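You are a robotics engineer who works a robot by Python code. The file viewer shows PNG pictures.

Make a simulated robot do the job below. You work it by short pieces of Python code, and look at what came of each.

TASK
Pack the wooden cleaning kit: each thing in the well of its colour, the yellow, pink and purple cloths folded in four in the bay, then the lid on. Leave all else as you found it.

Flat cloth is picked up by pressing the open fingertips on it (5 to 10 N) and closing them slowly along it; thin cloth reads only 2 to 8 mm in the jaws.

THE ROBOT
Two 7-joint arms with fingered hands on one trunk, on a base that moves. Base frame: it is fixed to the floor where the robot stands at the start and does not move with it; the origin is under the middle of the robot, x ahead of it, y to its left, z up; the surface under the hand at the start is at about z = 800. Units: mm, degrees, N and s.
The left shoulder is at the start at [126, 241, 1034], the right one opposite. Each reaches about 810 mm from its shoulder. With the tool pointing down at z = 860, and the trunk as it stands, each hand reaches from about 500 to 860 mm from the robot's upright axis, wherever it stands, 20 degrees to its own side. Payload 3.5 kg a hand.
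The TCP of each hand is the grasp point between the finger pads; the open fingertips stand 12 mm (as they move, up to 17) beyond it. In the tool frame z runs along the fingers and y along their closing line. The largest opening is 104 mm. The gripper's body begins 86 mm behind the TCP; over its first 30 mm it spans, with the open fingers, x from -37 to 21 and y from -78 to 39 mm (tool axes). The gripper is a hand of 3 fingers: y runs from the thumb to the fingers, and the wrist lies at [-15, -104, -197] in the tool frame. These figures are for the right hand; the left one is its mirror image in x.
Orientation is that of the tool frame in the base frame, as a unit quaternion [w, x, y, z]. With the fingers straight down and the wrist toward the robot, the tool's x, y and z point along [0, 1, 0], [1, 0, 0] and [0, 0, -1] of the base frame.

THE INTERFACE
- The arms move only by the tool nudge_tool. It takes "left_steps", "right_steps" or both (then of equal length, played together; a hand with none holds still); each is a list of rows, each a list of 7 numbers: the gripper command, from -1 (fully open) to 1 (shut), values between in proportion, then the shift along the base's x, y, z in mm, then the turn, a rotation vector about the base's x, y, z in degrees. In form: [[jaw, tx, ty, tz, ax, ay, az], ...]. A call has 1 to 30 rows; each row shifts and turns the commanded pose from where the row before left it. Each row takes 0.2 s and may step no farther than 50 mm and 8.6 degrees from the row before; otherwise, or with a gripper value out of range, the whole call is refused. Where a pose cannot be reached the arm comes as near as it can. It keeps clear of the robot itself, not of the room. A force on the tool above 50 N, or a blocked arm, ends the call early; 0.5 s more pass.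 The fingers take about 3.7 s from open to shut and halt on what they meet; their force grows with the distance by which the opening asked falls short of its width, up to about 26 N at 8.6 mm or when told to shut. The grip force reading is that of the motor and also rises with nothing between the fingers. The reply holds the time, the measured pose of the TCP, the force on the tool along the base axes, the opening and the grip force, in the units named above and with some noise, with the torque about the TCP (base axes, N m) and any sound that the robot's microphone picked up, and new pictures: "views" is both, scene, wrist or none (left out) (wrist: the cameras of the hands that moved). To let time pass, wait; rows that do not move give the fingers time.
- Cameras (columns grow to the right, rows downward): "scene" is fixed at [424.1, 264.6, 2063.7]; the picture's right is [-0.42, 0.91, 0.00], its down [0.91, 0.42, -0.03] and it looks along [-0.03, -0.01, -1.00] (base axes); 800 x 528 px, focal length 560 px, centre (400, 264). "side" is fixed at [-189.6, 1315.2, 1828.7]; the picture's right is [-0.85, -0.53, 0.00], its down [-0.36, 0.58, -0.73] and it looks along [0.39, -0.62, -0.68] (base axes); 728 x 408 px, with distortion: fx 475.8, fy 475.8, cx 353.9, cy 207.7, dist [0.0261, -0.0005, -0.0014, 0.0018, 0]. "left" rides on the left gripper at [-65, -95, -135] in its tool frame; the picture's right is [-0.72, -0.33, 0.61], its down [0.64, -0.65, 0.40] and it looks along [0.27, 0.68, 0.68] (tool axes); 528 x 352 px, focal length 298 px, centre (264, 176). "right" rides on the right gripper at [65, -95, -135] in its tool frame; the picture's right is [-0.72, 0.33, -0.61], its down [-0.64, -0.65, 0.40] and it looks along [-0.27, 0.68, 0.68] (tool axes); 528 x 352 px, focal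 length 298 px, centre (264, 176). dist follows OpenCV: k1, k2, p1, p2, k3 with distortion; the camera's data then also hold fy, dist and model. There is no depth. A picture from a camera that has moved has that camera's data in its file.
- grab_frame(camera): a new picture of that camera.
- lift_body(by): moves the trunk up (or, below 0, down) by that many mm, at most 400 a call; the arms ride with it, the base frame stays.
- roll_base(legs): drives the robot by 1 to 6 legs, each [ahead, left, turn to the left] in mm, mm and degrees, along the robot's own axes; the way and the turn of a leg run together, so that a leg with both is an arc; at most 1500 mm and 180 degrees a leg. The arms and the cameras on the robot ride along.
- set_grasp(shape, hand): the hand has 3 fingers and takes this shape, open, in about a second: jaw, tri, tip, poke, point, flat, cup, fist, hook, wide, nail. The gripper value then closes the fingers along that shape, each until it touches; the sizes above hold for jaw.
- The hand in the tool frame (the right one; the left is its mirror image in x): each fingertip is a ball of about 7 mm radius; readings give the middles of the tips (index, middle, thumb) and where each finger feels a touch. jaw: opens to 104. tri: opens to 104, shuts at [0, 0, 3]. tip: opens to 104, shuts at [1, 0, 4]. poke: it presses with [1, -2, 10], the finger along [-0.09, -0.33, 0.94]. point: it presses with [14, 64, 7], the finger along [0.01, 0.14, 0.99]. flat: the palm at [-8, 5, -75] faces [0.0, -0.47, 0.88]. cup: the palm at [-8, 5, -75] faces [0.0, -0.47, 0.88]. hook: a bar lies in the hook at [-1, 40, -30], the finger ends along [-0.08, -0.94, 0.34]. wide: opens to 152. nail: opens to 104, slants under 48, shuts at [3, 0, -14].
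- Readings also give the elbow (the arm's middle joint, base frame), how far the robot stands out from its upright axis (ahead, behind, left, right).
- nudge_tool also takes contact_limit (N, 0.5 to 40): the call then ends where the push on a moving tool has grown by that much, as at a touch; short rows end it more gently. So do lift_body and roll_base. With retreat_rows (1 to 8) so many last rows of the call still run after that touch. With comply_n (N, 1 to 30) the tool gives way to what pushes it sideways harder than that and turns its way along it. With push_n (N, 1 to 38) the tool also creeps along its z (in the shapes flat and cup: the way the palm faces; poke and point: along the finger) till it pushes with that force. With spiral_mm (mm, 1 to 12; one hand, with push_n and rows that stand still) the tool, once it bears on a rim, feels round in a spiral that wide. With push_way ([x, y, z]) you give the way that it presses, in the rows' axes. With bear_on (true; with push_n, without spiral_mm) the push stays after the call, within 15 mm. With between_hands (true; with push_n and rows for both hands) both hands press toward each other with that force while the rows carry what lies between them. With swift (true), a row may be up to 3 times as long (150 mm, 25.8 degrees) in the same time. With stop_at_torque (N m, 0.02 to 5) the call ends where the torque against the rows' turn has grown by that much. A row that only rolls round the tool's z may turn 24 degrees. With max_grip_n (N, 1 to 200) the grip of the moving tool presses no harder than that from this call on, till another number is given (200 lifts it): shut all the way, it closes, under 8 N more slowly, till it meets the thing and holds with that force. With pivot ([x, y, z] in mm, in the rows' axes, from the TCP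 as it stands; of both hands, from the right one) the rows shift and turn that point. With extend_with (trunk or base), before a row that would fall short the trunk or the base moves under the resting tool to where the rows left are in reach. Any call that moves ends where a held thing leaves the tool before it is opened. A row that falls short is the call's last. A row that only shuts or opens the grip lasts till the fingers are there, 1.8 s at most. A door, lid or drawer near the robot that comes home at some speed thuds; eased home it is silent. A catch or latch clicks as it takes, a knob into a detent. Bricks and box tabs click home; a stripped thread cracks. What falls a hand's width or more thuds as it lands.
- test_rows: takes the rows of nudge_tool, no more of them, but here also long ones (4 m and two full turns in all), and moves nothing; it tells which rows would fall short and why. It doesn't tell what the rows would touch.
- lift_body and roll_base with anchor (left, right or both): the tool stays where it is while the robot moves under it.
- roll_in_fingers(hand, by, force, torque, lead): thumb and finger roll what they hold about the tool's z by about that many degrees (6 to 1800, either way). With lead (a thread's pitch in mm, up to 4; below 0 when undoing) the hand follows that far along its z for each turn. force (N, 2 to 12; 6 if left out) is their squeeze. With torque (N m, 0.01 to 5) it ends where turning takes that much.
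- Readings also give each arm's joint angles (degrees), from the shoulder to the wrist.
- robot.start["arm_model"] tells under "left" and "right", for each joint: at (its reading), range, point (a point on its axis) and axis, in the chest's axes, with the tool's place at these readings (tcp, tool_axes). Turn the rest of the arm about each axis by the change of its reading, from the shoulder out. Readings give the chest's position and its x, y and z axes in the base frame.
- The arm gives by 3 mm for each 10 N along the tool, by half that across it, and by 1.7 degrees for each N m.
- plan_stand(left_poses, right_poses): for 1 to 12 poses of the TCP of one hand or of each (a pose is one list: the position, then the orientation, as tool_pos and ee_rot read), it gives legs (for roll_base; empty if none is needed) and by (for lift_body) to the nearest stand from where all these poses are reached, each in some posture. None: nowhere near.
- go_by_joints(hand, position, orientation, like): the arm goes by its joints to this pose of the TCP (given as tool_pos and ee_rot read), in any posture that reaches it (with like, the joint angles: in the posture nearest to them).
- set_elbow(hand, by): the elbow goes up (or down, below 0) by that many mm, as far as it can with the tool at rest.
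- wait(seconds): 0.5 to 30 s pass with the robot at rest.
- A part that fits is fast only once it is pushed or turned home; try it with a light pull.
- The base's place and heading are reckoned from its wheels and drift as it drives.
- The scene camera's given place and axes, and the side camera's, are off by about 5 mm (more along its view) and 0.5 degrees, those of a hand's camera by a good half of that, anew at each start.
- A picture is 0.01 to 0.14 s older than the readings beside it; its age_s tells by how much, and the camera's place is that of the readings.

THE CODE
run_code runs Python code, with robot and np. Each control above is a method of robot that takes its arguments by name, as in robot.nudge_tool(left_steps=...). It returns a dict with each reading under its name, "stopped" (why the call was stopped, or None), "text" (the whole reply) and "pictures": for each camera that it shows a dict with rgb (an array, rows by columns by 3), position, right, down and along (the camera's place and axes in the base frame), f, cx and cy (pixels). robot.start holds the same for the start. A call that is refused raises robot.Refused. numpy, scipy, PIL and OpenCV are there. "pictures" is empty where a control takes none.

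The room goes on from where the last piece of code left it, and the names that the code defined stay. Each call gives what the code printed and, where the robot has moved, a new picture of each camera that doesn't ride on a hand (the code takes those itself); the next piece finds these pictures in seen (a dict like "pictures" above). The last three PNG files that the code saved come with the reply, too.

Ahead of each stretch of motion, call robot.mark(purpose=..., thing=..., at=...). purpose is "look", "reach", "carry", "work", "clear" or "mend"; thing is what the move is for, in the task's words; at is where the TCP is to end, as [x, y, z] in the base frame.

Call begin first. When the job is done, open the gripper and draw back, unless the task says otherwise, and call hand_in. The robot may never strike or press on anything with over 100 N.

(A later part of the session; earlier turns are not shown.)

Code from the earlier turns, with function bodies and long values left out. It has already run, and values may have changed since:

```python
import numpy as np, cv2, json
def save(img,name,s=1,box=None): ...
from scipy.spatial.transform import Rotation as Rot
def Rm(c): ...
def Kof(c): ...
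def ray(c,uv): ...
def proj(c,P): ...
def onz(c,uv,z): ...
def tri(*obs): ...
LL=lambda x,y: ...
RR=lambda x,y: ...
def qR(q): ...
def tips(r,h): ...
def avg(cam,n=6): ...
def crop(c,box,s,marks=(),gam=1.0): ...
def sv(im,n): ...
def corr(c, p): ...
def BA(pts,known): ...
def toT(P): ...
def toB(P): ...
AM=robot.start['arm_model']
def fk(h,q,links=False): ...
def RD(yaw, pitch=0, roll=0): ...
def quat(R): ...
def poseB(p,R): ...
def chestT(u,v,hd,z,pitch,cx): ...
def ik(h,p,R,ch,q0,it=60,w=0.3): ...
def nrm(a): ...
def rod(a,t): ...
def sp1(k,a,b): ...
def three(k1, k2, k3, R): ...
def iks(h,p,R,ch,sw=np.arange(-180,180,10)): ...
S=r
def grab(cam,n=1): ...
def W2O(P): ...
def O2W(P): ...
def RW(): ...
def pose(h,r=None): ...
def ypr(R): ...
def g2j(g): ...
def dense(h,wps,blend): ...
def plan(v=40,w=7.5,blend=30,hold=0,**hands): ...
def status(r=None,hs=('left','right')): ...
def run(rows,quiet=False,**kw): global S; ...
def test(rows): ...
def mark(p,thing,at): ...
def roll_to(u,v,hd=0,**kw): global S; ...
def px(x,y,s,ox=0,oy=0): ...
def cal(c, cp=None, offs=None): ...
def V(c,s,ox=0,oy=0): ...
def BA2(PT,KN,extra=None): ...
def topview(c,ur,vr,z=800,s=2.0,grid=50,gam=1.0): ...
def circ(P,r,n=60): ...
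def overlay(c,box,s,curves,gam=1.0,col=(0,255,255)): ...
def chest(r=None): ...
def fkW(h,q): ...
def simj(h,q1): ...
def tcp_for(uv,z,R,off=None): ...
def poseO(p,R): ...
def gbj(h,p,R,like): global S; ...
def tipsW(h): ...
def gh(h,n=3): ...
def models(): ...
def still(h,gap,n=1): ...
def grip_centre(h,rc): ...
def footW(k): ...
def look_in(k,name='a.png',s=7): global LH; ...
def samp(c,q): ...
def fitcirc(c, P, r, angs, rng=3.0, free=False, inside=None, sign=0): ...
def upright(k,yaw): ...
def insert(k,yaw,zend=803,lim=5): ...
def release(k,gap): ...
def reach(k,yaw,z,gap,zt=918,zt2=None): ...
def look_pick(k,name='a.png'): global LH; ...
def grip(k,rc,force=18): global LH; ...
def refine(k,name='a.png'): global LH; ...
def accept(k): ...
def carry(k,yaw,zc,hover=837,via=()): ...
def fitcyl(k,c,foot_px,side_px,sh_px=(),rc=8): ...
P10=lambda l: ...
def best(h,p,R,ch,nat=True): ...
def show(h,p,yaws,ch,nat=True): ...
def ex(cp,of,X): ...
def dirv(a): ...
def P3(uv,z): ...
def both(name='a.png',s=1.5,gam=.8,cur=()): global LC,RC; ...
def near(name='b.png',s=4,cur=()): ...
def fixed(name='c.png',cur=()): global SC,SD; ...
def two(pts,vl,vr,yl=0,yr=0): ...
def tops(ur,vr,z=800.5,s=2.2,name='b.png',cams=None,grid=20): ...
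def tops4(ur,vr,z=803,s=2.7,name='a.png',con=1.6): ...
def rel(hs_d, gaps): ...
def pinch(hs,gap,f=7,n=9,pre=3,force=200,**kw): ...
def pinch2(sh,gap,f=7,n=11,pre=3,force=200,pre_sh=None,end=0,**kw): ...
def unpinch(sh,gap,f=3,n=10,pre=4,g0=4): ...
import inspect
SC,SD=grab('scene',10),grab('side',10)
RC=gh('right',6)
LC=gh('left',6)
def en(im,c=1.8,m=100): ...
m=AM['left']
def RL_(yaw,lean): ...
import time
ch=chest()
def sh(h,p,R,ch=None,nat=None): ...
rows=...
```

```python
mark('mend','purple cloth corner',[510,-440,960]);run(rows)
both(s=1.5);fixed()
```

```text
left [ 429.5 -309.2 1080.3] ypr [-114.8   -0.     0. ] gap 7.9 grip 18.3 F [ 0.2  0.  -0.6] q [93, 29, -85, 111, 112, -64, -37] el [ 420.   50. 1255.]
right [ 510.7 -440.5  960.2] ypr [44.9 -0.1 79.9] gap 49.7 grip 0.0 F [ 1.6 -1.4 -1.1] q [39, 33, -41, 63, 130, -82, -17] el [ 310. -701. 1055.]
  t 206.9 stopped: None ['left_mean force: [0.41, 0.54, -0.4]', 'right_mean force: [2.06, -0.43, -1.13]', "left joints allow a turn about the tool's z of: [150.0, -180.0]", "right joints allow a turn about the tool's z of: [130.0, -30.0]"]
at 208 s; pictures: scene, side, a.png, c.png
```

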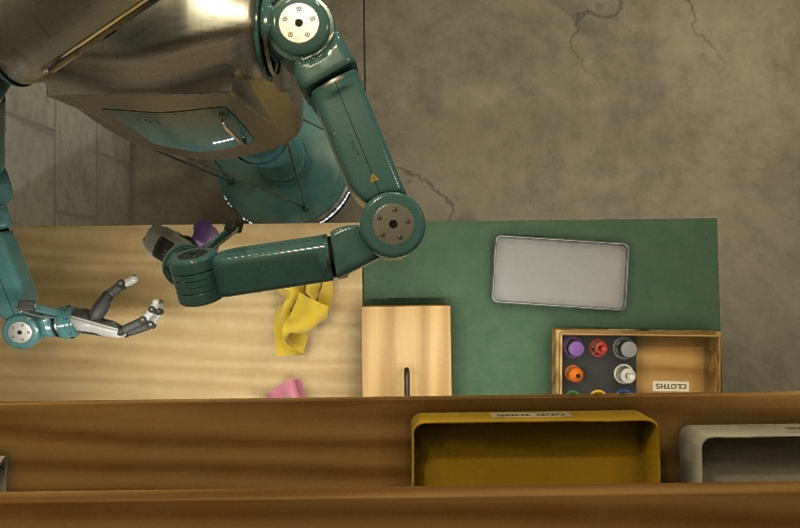

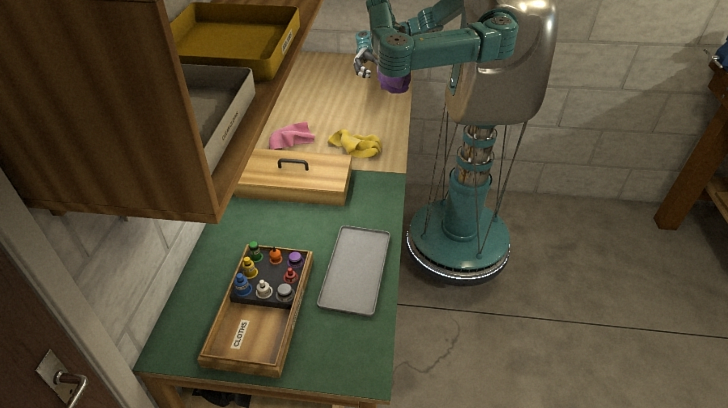

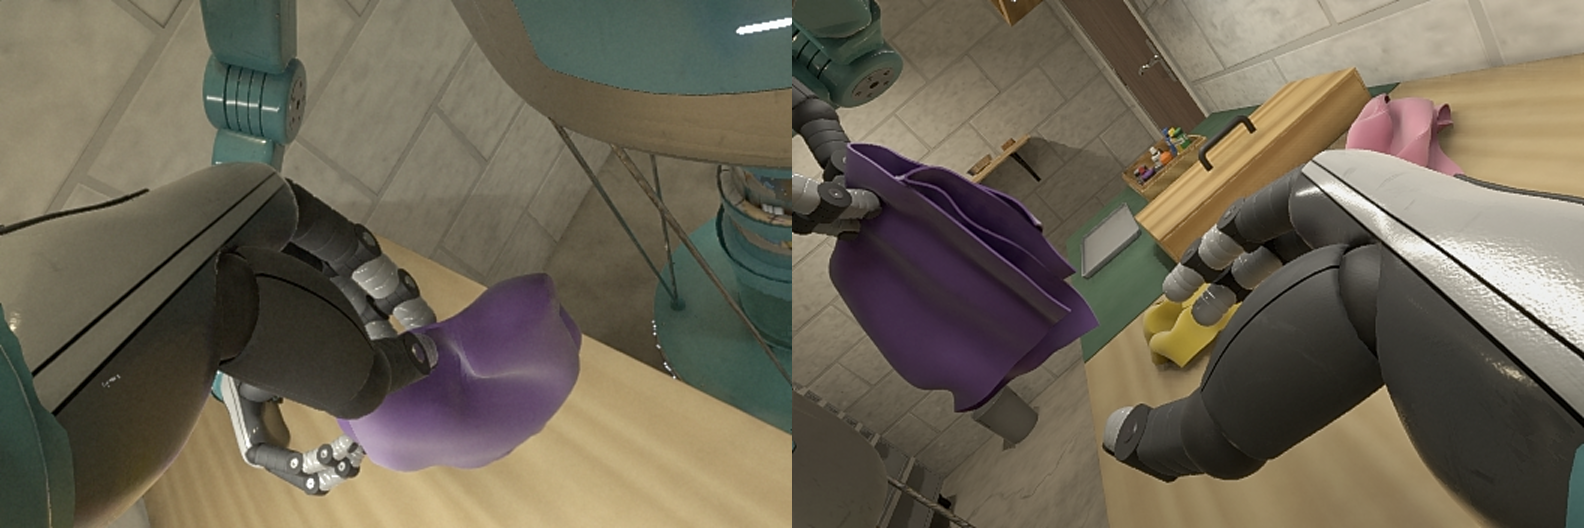

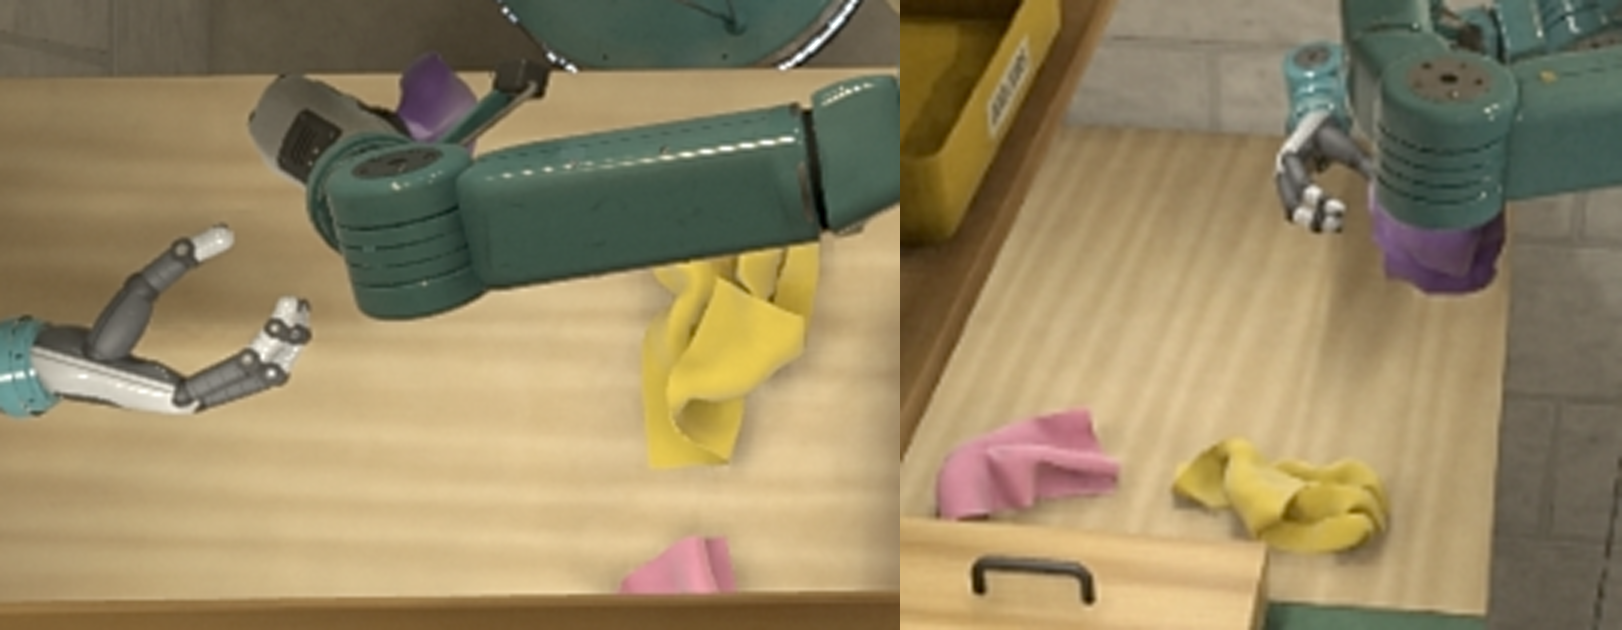

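```python
RC=gh('right',6);LC=gh('left',6);SD=grab('side',8)
sv(crop(RC,(0,80,240,290),5,gam=.55),'a.png')
sv(np.hstack([crop(SD,(365,55,425,105),14,gam=.6),crop(LC,(200,170,400,330),4,gam=.6)[:640].copy() if False else cv2.resize(crop(LC,(200,170,400,345),4,gam=.6),(800,700))]),'b.png')
```

```text
at 208 s; pictures: a.png, b.png
```

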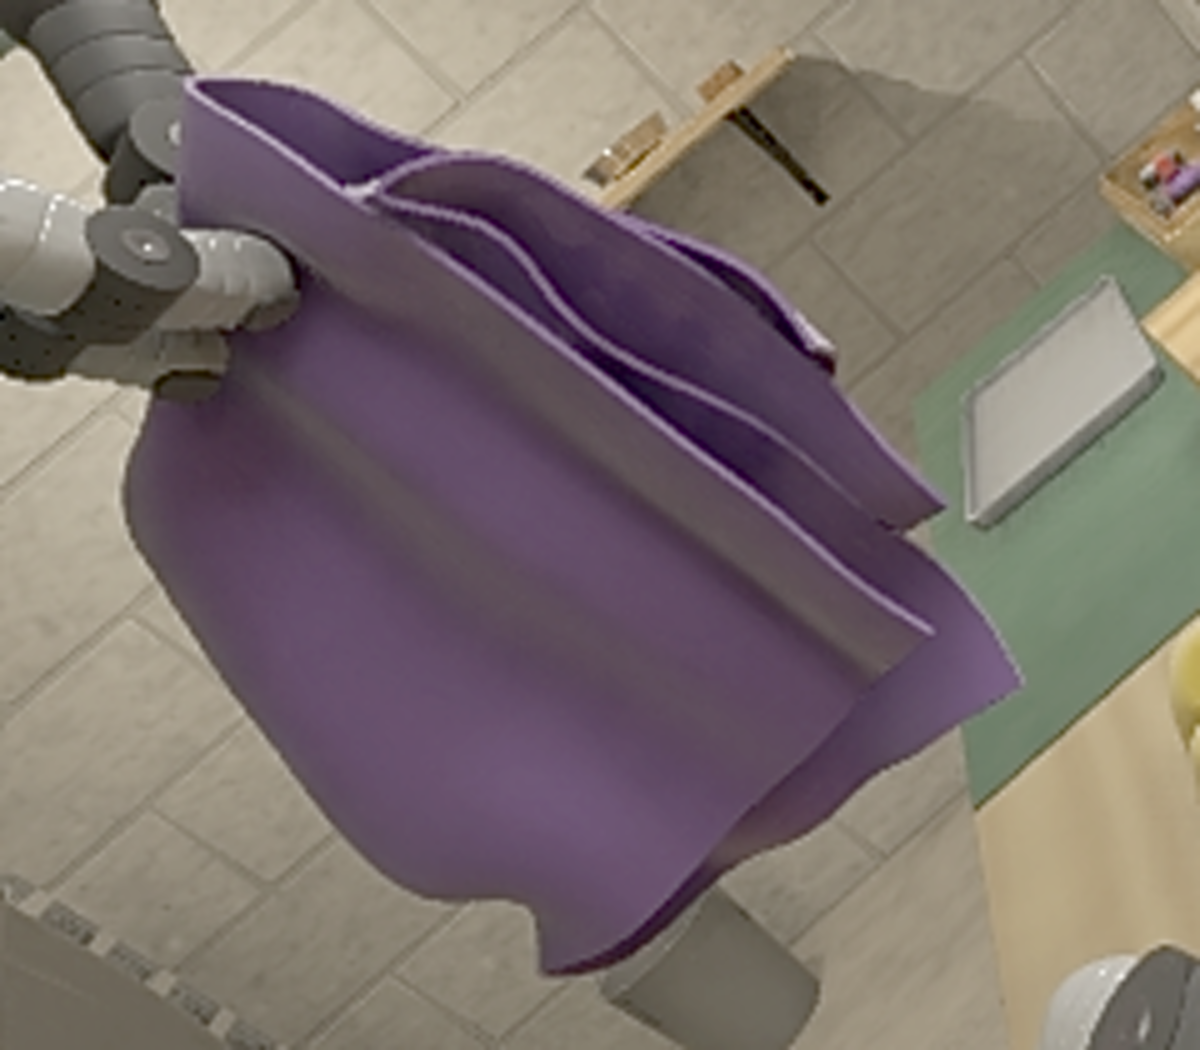

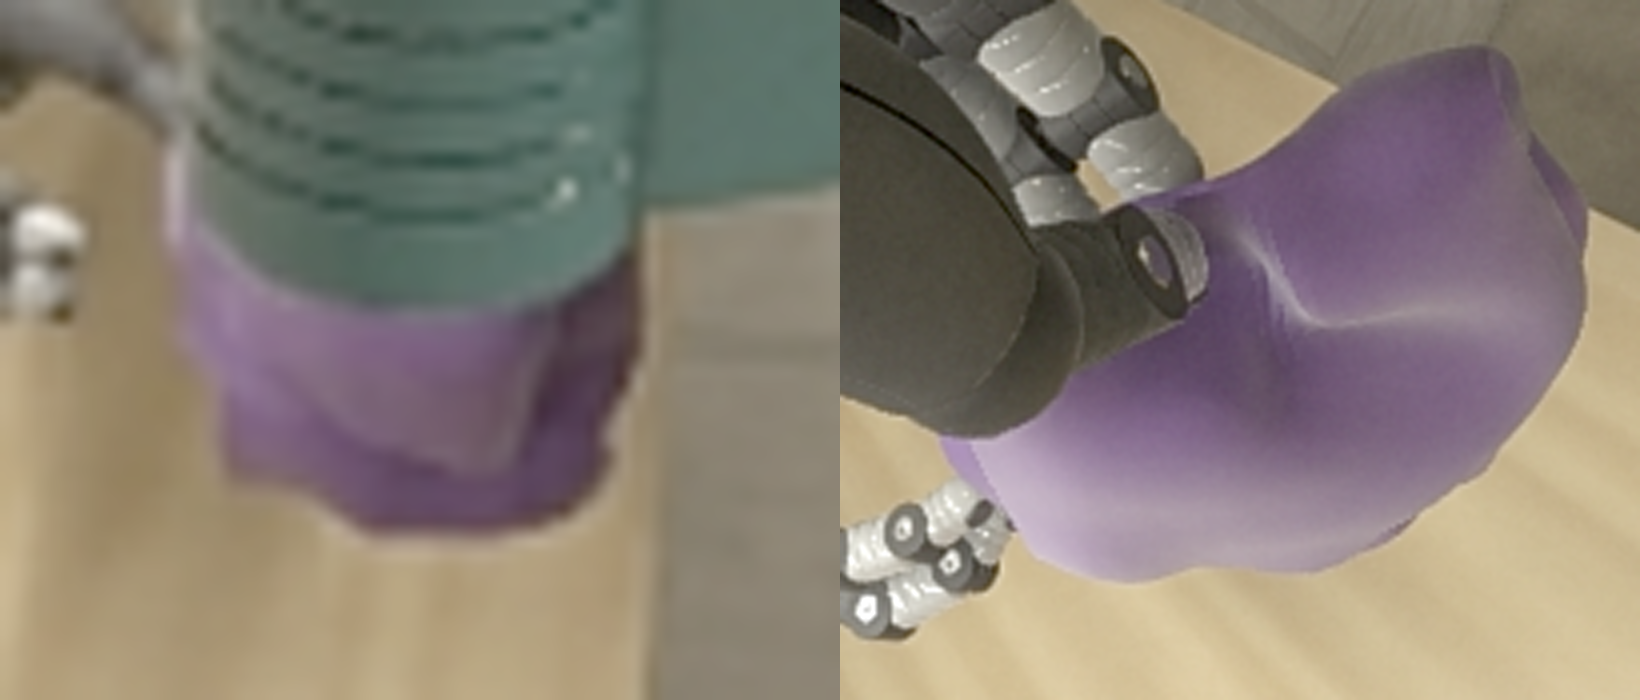

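```python
r=V(cal(RC),5,0,80);sd=V(cal(SD),14,365,55)
c2,e=tri(r(1023,684),sd(226,484));print(c2,e)
print(tri(r(545,972),sd(520,535)),tri(r(945,507),sd(185,345)))
cr=cal(RC);print(cr['position'],ray(cr,r(1023,684)[1]),cal(SD)['position'],ray(cal(SD),sd(226,484)[1]))
for q in[(933,633),(945,507),(190,82),(545,972),(833,365)]:
    d=ray(cr,r(*q)[1]);print(q,[ (cr['position']+d*t).round().tolist() for t in (230,260,290)])
```

```text
[ 477.  -328.6  943.4] [array([ 1.1, -0.8]), array([ 0.3, -0.1])]
(array([ 387. , -314.6,  951.8]), [array([17.8, -6.8]), array([ 3.7, -2.4])]) (array([ 490.3, -333.6,  979.9]), [array([ 0.7, -0.5]), array([ 0.2, -0. ])])
[ 529.9 -591.8 1044.3] [-0.2  0.9 -0.4] [ 381.7 1269.  1828. ] [ 0.1 -0.9 -0.5]
(933, 633) [[482.0, -377.0, 978.0], [476.0, -349.0, 969.0], [469.0, -321.0, 960.0]]
(945, 507) [[495.0, -371.0, 989.0], [491.0, -342.0, 982.0], [486.0, -314.0, 975.0]]
(190, 82) [[468.0, -375.0, 1090.0], [460.0, -347.0, 1096.0], [452.0, -319.0, 1102.0]]
(545, 972) [[420.0, -399.0, 985.0], [406.0, -374.0, 977.0], [391.0, -349.0, 969.0]]
(833, 365) [[498.0, -366.0, 1015.0], [493.0, -337.0, 1011.0], [489.0, -307.0, 1007.0]]
at 208 s; pictures: none, as the robot has not moved
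```

```python
def curve3(ca,pa,cb,pb):
    # match points pa (camera ca) on the polyline pb (camera cb) by the epipolar rule
    pb=np.array(pb,float);t=np.linspace(0,len(pb)-1,60*len(pb));Q=np.c_[[np.interp(t,np.arange(len(pb)),pb[:,i]) for i in(0,1)]].T
    Db=np.array([ray(cb,q) for q in Q]);out=[]
    for p in pa:
        n=nrm(np.cross(ray(ca,p),cb['position']-ca['position']));e=np.abs(Db@n);i=e.argmin();out.append((tri((ca,p),(cb,Q[i]))[0].round(1).tolist(),round(e[i]*cb['f'],2)))
    return out
R1_=RC
print(curve3(cal(RC),[r(*q)[1] for q in[(1023,684),(960,722),(880,770),(820,822),(720,872)]],cal(SD),[sd(*q)[1] for q in[(226,484),(310,495),(365,527),(520,537),(600,490)]]))
RG=RD(62,0,86);G=c2+RG[:,2]*11+[0,0,14]
pre=G-RG[:,2]*45
rows=plan(right=[(pre-RG[:,1]*35-RG[:,2]*8,RG,36),(pre,)],v=[22,16],blend=15,hold=2);t=test(rows);print(G,pre,t)
if 'short' not in t:
    mark('mend','purple cloth corner',G);run(rows)
RC=gh('right',4);sv(overlay(RC,(60,100,330,340),4.5,[c2,G]+list(tipsW('right')),gam=.55),'a.png')
```

```text
[([475.6, -327.9, 943.2], np.float64(0.01)), ([461.3, -323.9, 944.4], np.float64(0.03)), ([440.5, -310.8, 943.1], np.float64(0.01)), ([425.1, -310.5, 943.1], np.float64(0.04)), ([402.2, -303.8, 946.7], np.float64(0.02))]
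[ 467.3 -323.4  956.6] [ 507.  -344.5  959.7] every row is in reach
right fingertips at the last pose, as now bent (base frame): [[596.0, -61.0, 965.0], [597.0, -60.0, 948.0], [594.0, -126.0, 959.0]]
right [ 506.8 -345.2  960.1] ypr [61.6  0.4 86.2] gap 35.6 grip 0.2 F [ 1.2 -0.9 -1.4] q [53, 9, -48, 32, 126, -98, -23] el [ 381. -579. 1073.]
  t 209.5 stopped: None ['left_mean force: [0.85, 0.59, 0.01]', 'right_mean force: [1.48, -0.07, -1.44]', "right joints allow a turn about the tool's z of: [100.0, 0.0]"]
at 210 s; pictures: scene, side, a.png
```

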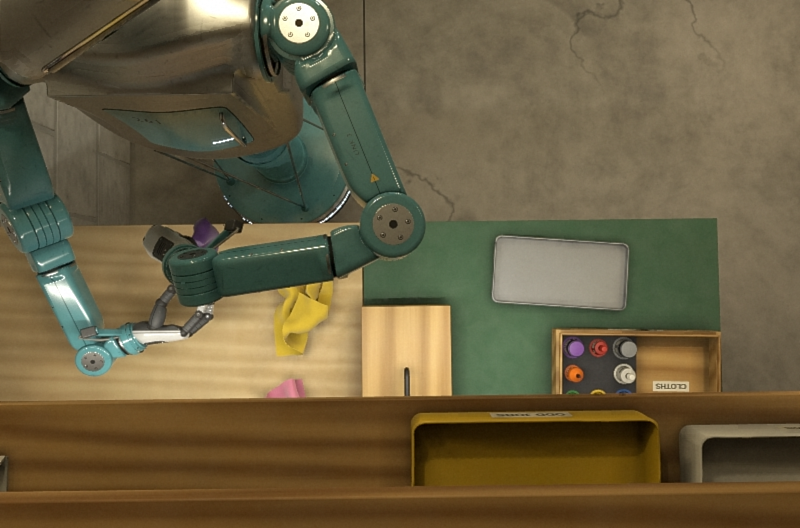

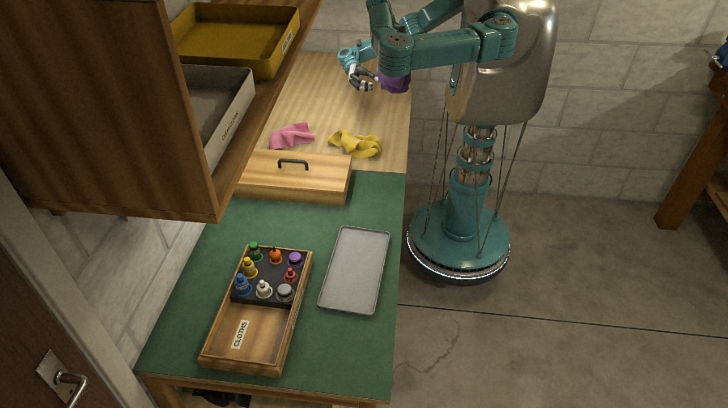

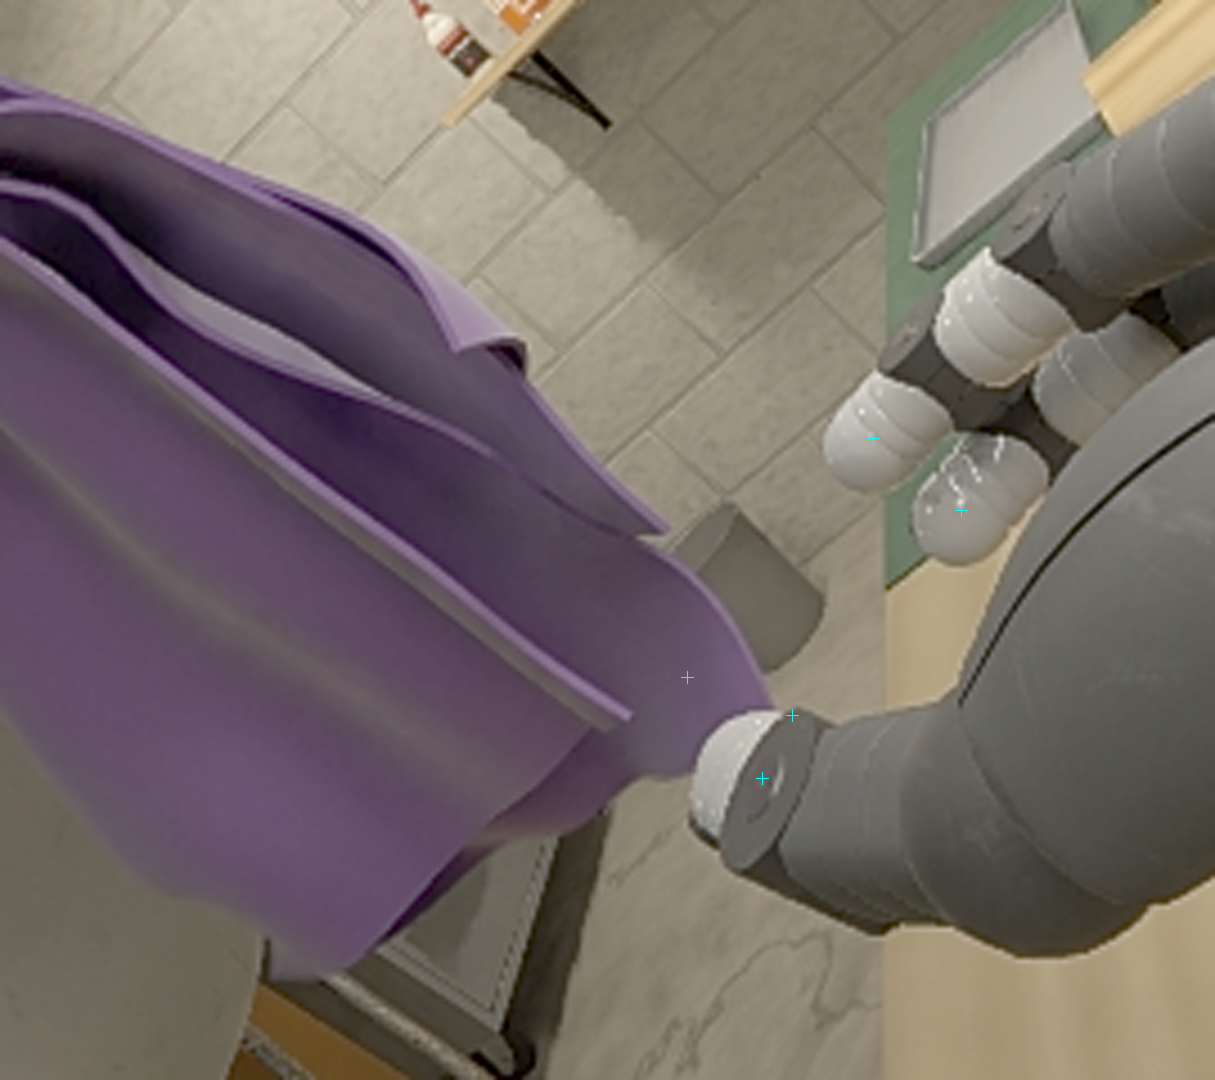

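```python
r2=V(cal(RC),4.5,60,100)
print('c1',tri(r(933,633),r2(633,716)));print('c3',tri(r(945,507),r2(669,530)));print('c2',tri(r(1023,684),r2(784,724)))
c1=tri(r(933,633),r2(633,716))[0]
print('c1 in tool',(c1-G)@RG,'c3',(tri(r(945,507),r2(669,530))[0]-G)@RG,'c2',(c2-G)@RG)
```

```text
c1 (array([ 476.2, -351.4,  969.5]), [array([0.1, 0.1]), array([-0.1, -0.1])])
c3 (array([ 489.6, -333.6,  979.7]), [array([0.2, 0.1]), array([-0.3, -0.2])])
c2 (array([ 476.1, -330.4,  944.2]), [array([0., 0.]), array([-0., -0.])])
c1 in tool [ 11.4 -20.5 -21.8] c3 [ 21.4   1.4 -26. ] c2 [-14.  -0. -10.]
at 210 s; pictures: none, as the robot has not moved
```

```python
G=G+RG[:,2]*3+[0,-1,.3]
rows=plan(right=[(G,RG,30)],v=12,hold=0);rows['right_steps']+=[[1.,0,0,0,0,0,0]]*2
mark('mend','purple cloth corner',G);run(rows,max_grip_n=18)
print(S['right_fingertips'])
RC=gh('right',4);sv(overlay(RC,(60,100,330,340),4,[],gam=.55),'a.png')
```

```text
right [ 464.9 -323.   956.7] ypr [62.  -0.1 86. ] gap 0.0 grip 17.9 F [ 1.5 -0.8 -1.2] q [44, 16, -50, 54, 128, -87, -16] el [ 347. -612. 1043.]
  t 213.5 stopped: None ['left_mean force: [0.84, 0.58, -0.24]', 'right_mean force: [1.98, -0.21, -0.82]', "right joints allow a turn about the tool's z of: [120.0, -20.0]"]
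[[0.6, 6.4, 5.1], [-12.9, 1.6, 4.7], [-3.4, -5.0, 3.9]]
at 214 s; pictures: scene, side, a.png
```

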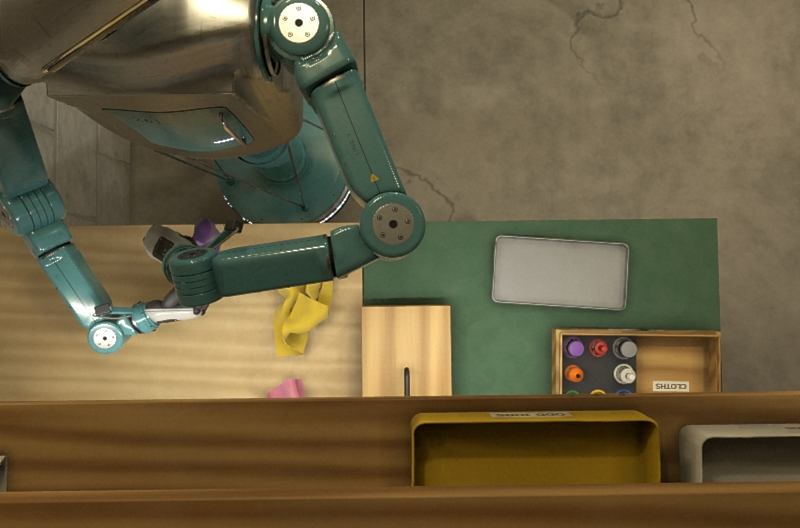

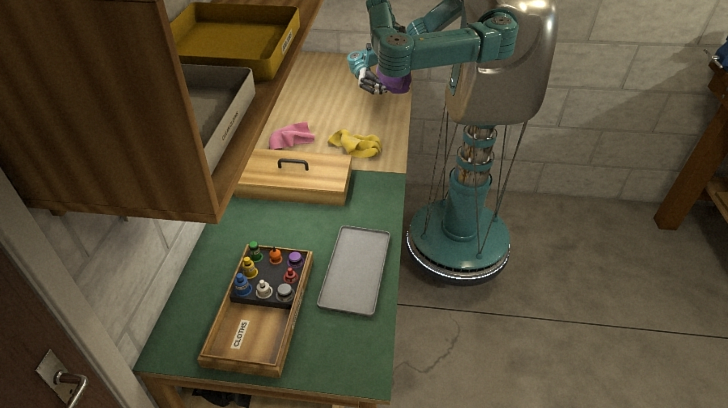

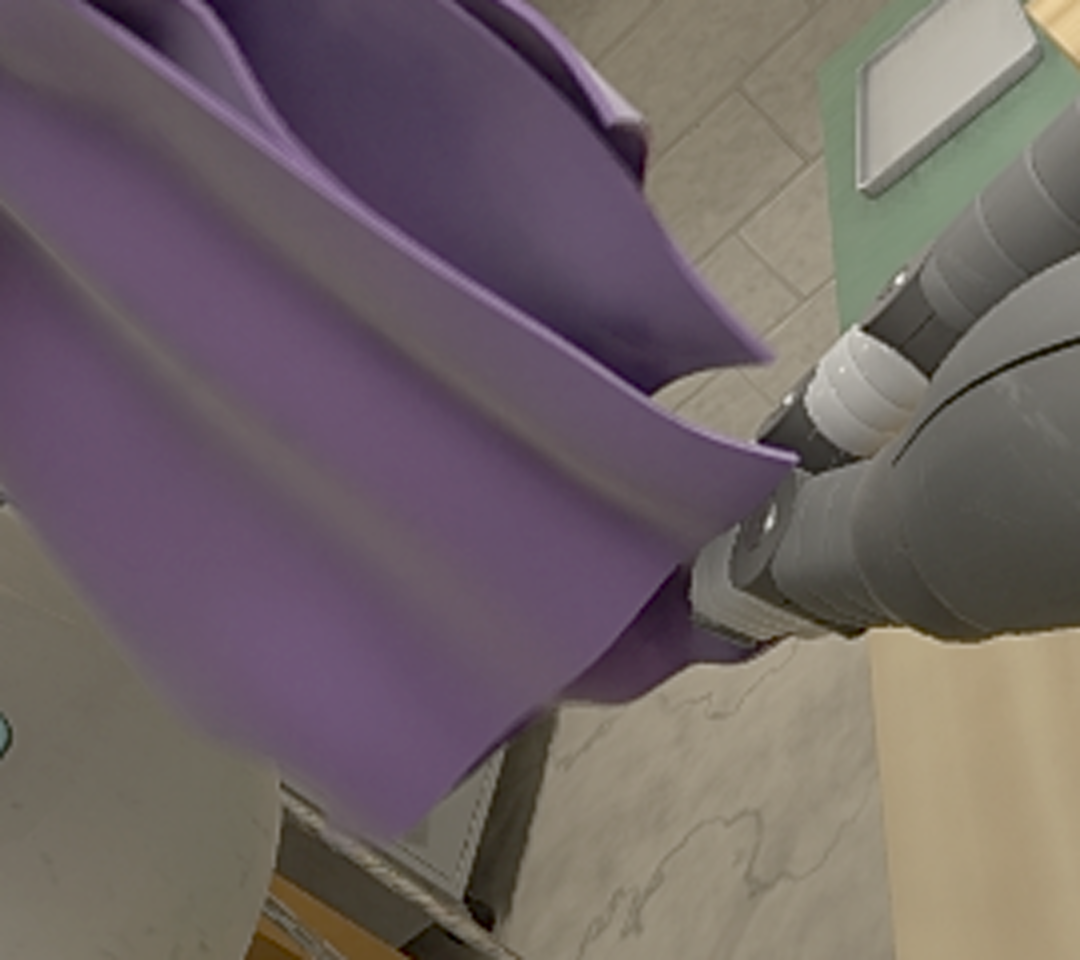

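```python
rows=plan(left=[([505,-300,1020],RD(-80))],right=[([555,-395,975],RD(35,0,60))],v=22,hold=1);t=test(rows);print(t)
if 'short' not in t:
    mark('mend','purple cloth',[555,-395,975]);run(rows)
both()
```

```text
every row is in reach
left fingertips at the last pose, as now bent (base frame): [[578.0, -66.0, 1017.0], [591.0, -54.0, 1018.0], [575.0, -52.0, 1020.0]]
right fingertips at the last pose, as now bent (base frame): [[662.0, -110.0, 973.0], [665.0, -118.0, 961.0], [659.0, -121.0, 970.0]]
left [ 505.4 -300.5 1019.9] ypr [-80.3   0.   -0.3] gap 7.9 grip 18.3 F [0.6 0.4 0.4] q [92, 32, -95, 109, 89, -48, -5] el [ 411.   68. 1245.]
right [ 554.7 -395.   974.8] ypr [35.2 -0.1 59.9] gap 0.0 grip 17.8 F [ 2.  -0.5 -0.9] q [44, 38, -47, 82, 113, -58, -3] el [ 319. -718. 1078.]
  t 216.4 stopped: None ["left joints allow a turn about the tool's z of: [170.0, -160.0]", "right joints allow a turn about the tool's z of: [140.0, -60.0]"]
at 217 s; pictures: scene, side, a.png
```

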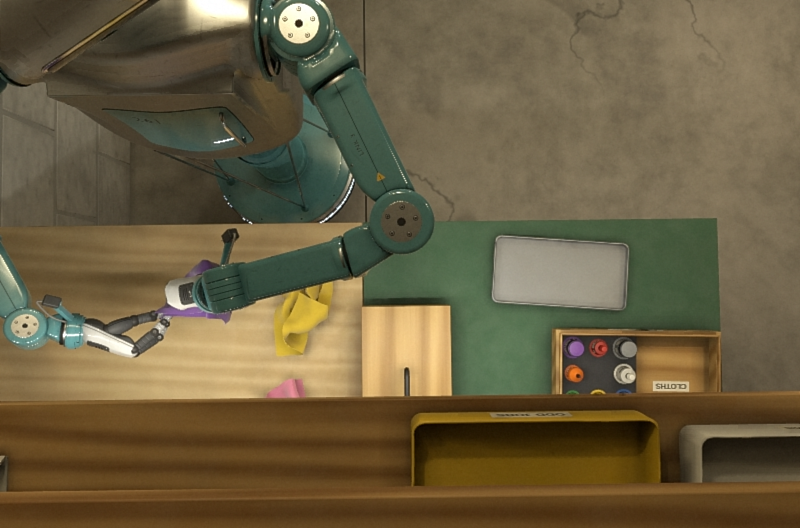

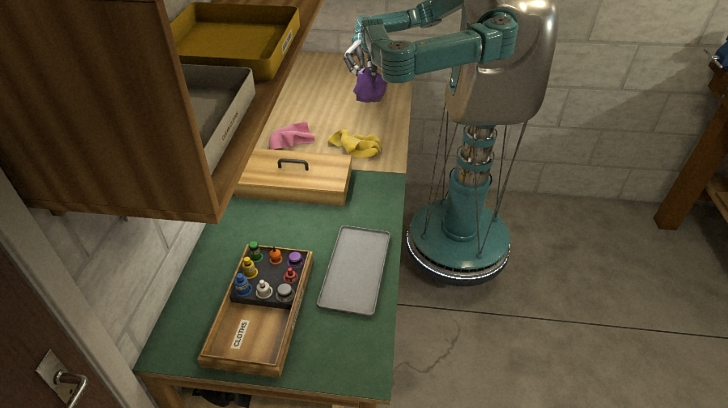

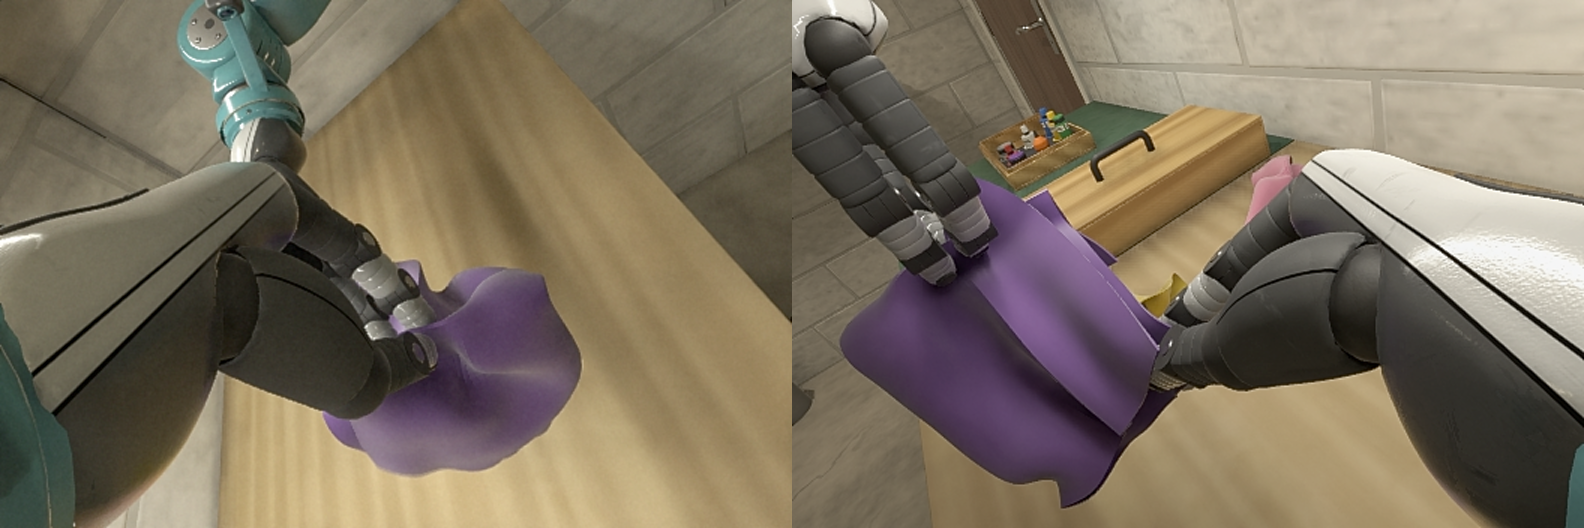

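```python
rows=plan(left=[([503,-285,1024],RD(-76),40),([515,-250,1000],RD(-50,0,-30),60),([550,-270,930],RD(-10,0,-75),60)],right=[([556,-400,990],RD(33,0,57)),([560,-420,1070],RD(18,0,35)),([570,-420,1140],RD(0,0,10))],v=[5,24,24],blend=20,hold=3)
t=test(rows);print(len(rows['left_steps']),t)
if 'short' not in t:
    mark('mend','purple cloth',[570,-420,1140]);run(rows)
both();fixed()
```

```text
22 every row is in reach
left fingertips at the last pose, as now bent (base frame): [[616.0, -9.0, 937.0], [612.0, -4.0, 920.0], [602.0, -8.0, 932.0]]
right fingertips at the last pose, as now bent (base frame): [[692.0, -129.0, 1135.0], [693.0, -145.0, 1132.0], [684.0, -138.0, 1135.0]]
left [ 549.7 -269.7  931. ] ypr [ -9.9  -0.3 -74.8] gap 58.3 grip 0.1 F [ 1.9 -1.4  2.7] q [34, 40, -59, 91, 138, -18, -15] el [ 272.  106. 1052.]
right [ 569.9 -420.3 1139.7] ypr [ 0.2  0.1 10.1] gap 0.0 grip 18.0 F [ 0.9  0.3 -0.3] q [82, 38, -60, 120, 57, -96, 74] el [ 395. -716. 1217.]
  t 221.8 stopped: None ['left_mean force: [2.06, -0.49, 2.74]', 'right_mean force: [0.55, 0.62, -0.24]', "left joints allow a turn about the tool's z of: [80.0, -160.0]", "right joints allow a turn about the tool's z of: [140.0, -220.0]"]
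at 223 s; pictures: scene, side, a.png, c.png
```

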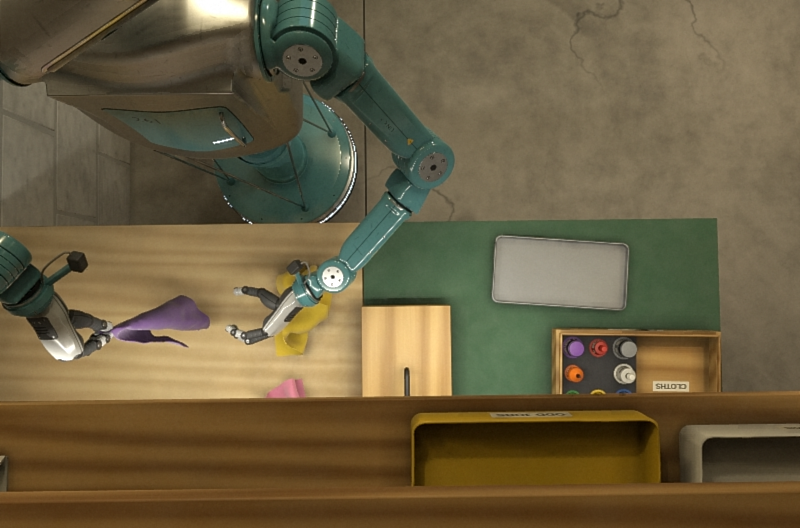

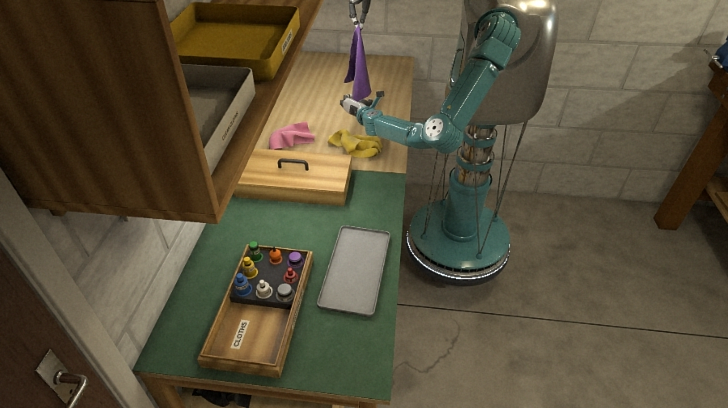

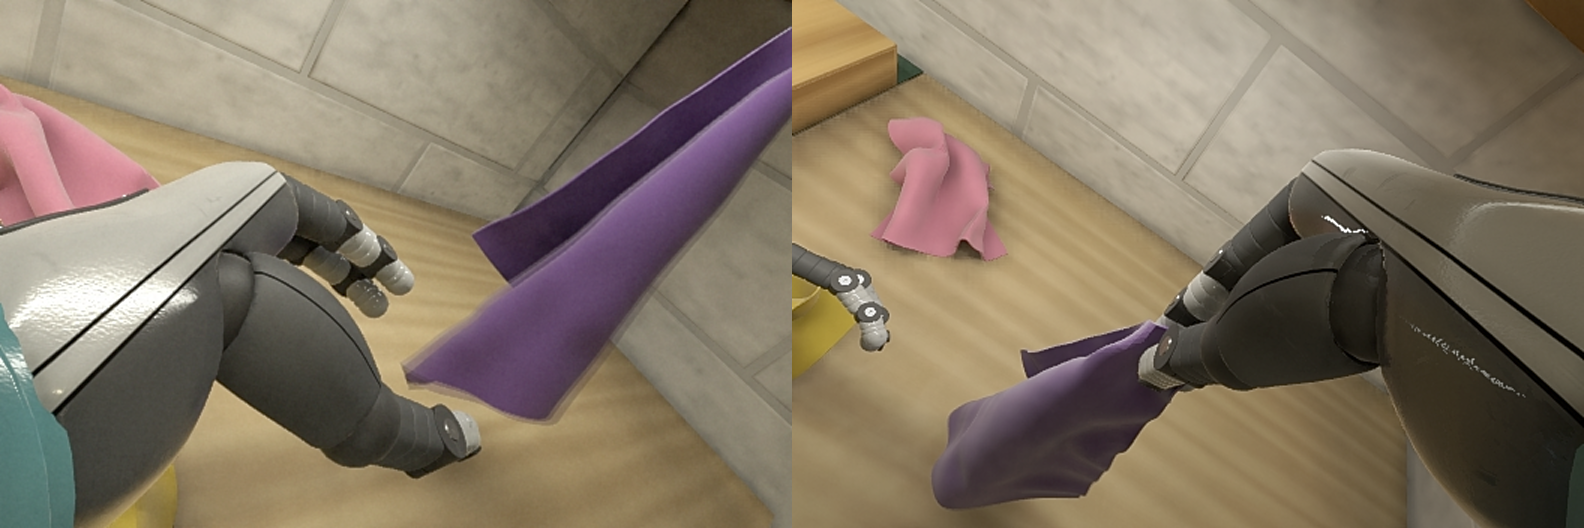

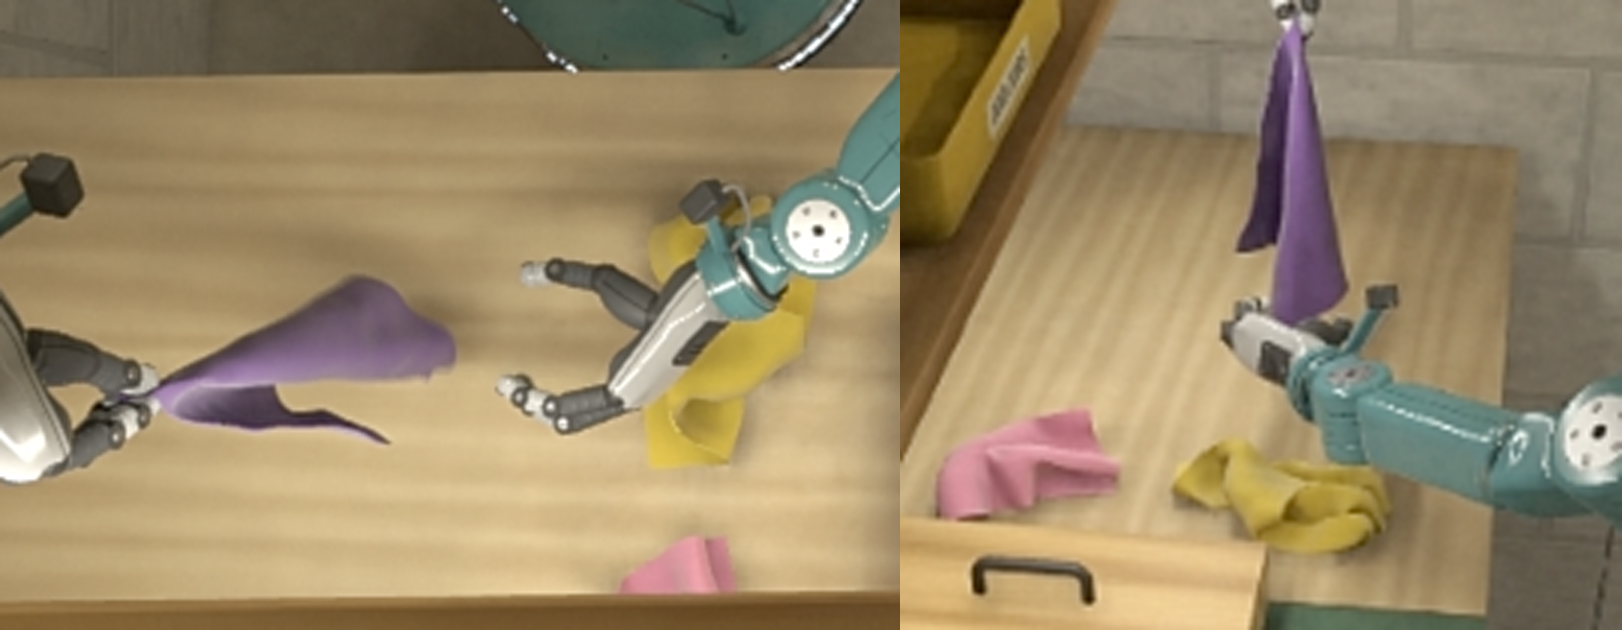

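```python
time.sleep(1.0)
RC=gh('right',4);LC=gh('left',4);SC=grab('scene',6);SD=grab('side',6)
sv(np.hstack([crop(RC,(85,195,285,345),5,gam=.6),crop(LC,(255,100,395,287),4,gam=.6)[:748].copy() if False else cv2.copyMakeBorder(crop(LC,(255,110,395,295),4,gam=.6),0,10,0,0,0)]),'a.png')
sv(np.hstack([crop(SC,(90,280,220,355),8,gam=.7),crop(SD,(330,10,385,110),6,gam=.7)]),'b.png')
```

```text
at 226 s; pictures: a.png, b.png
```

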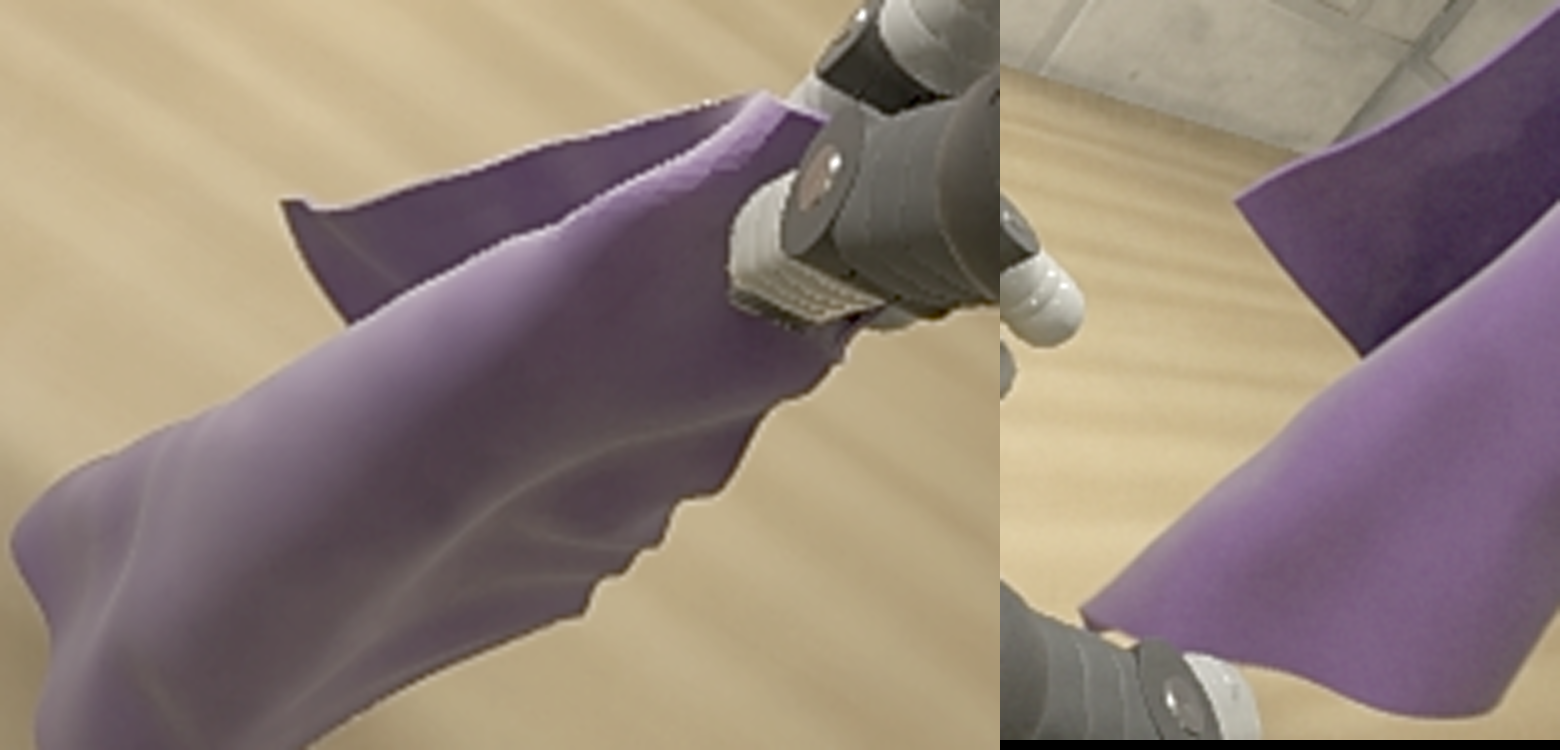

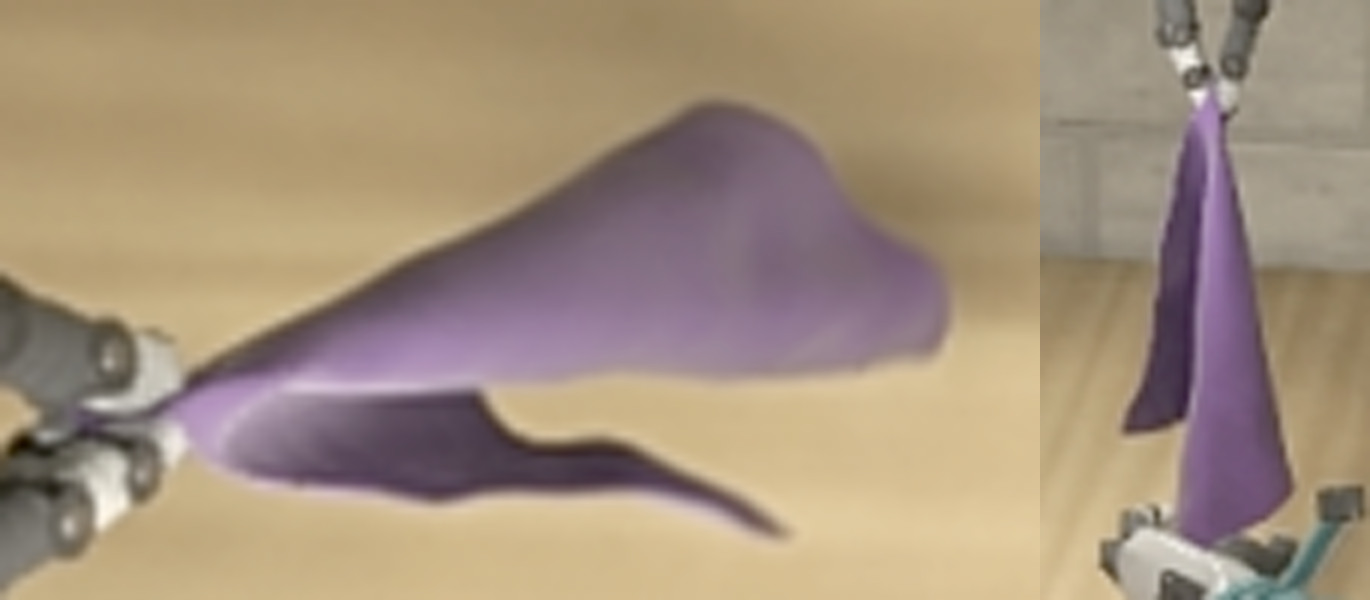

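```python
r=V(cal(RC),5,85,195);l=V(cal(LC),4,255,110);sc_=V(cal(SC),8,90,280);sd=V(cal(SD),6,330,10)
c3,e=tri(r(281,200),l(235,203),sc_(790,540),sd(83,435));print(c3,e)
print('lower',curve3(cal(LC),[l(*q)[1] for q in[(265,245),(300,285),(362,357)]],cal(RC),[r(*q)[1] for q in[(281,200),(310,270),(350,325),(400,380)]]))
print('upper',curve3(cal(LC),[l(*q)[1] for q in[(290,165),(400,115),(480,70),(550,10)]],cal(SD),[sd(*q)[1] for q in[(83,435),(103,375),(115,310),(125,230),(150,130)]]))
time.sleep(.4);L2=gh('left',1);R2=gh('right',1)
sv(np.hstack([overlay(R2,(85,195,225,305),5,[c3],gam=.6),overlay(L2,(265,110,405,220),5,[c3],gam=.6)]),'a.png')
```

```text
[ 620.  -358.5  945.2] [array([ 2.9, -0.7]), array([-1.2, -2.3]), array([ 0.6, -0.8]), array([0.7, 0.3])]
lower [([610.7, -369.4, 939.3], np.float64(0.02)), ([606.1, -386.1, 932.9], np.float64(0.04)), ([596.4, -402.8, 928.0], np.float64(11.3))]
upper [([618.9, -368.7, 956.7], np.float64(0.02)), ([611.8, -379.5, 979.7], np.float64(0.05)), ([609.2, -389.3, 996.9], np.float64(0.05)), ([605.8, -388.7, 1015.4], np.float64(0.03))]
at 229 s; pictures: a.png
```

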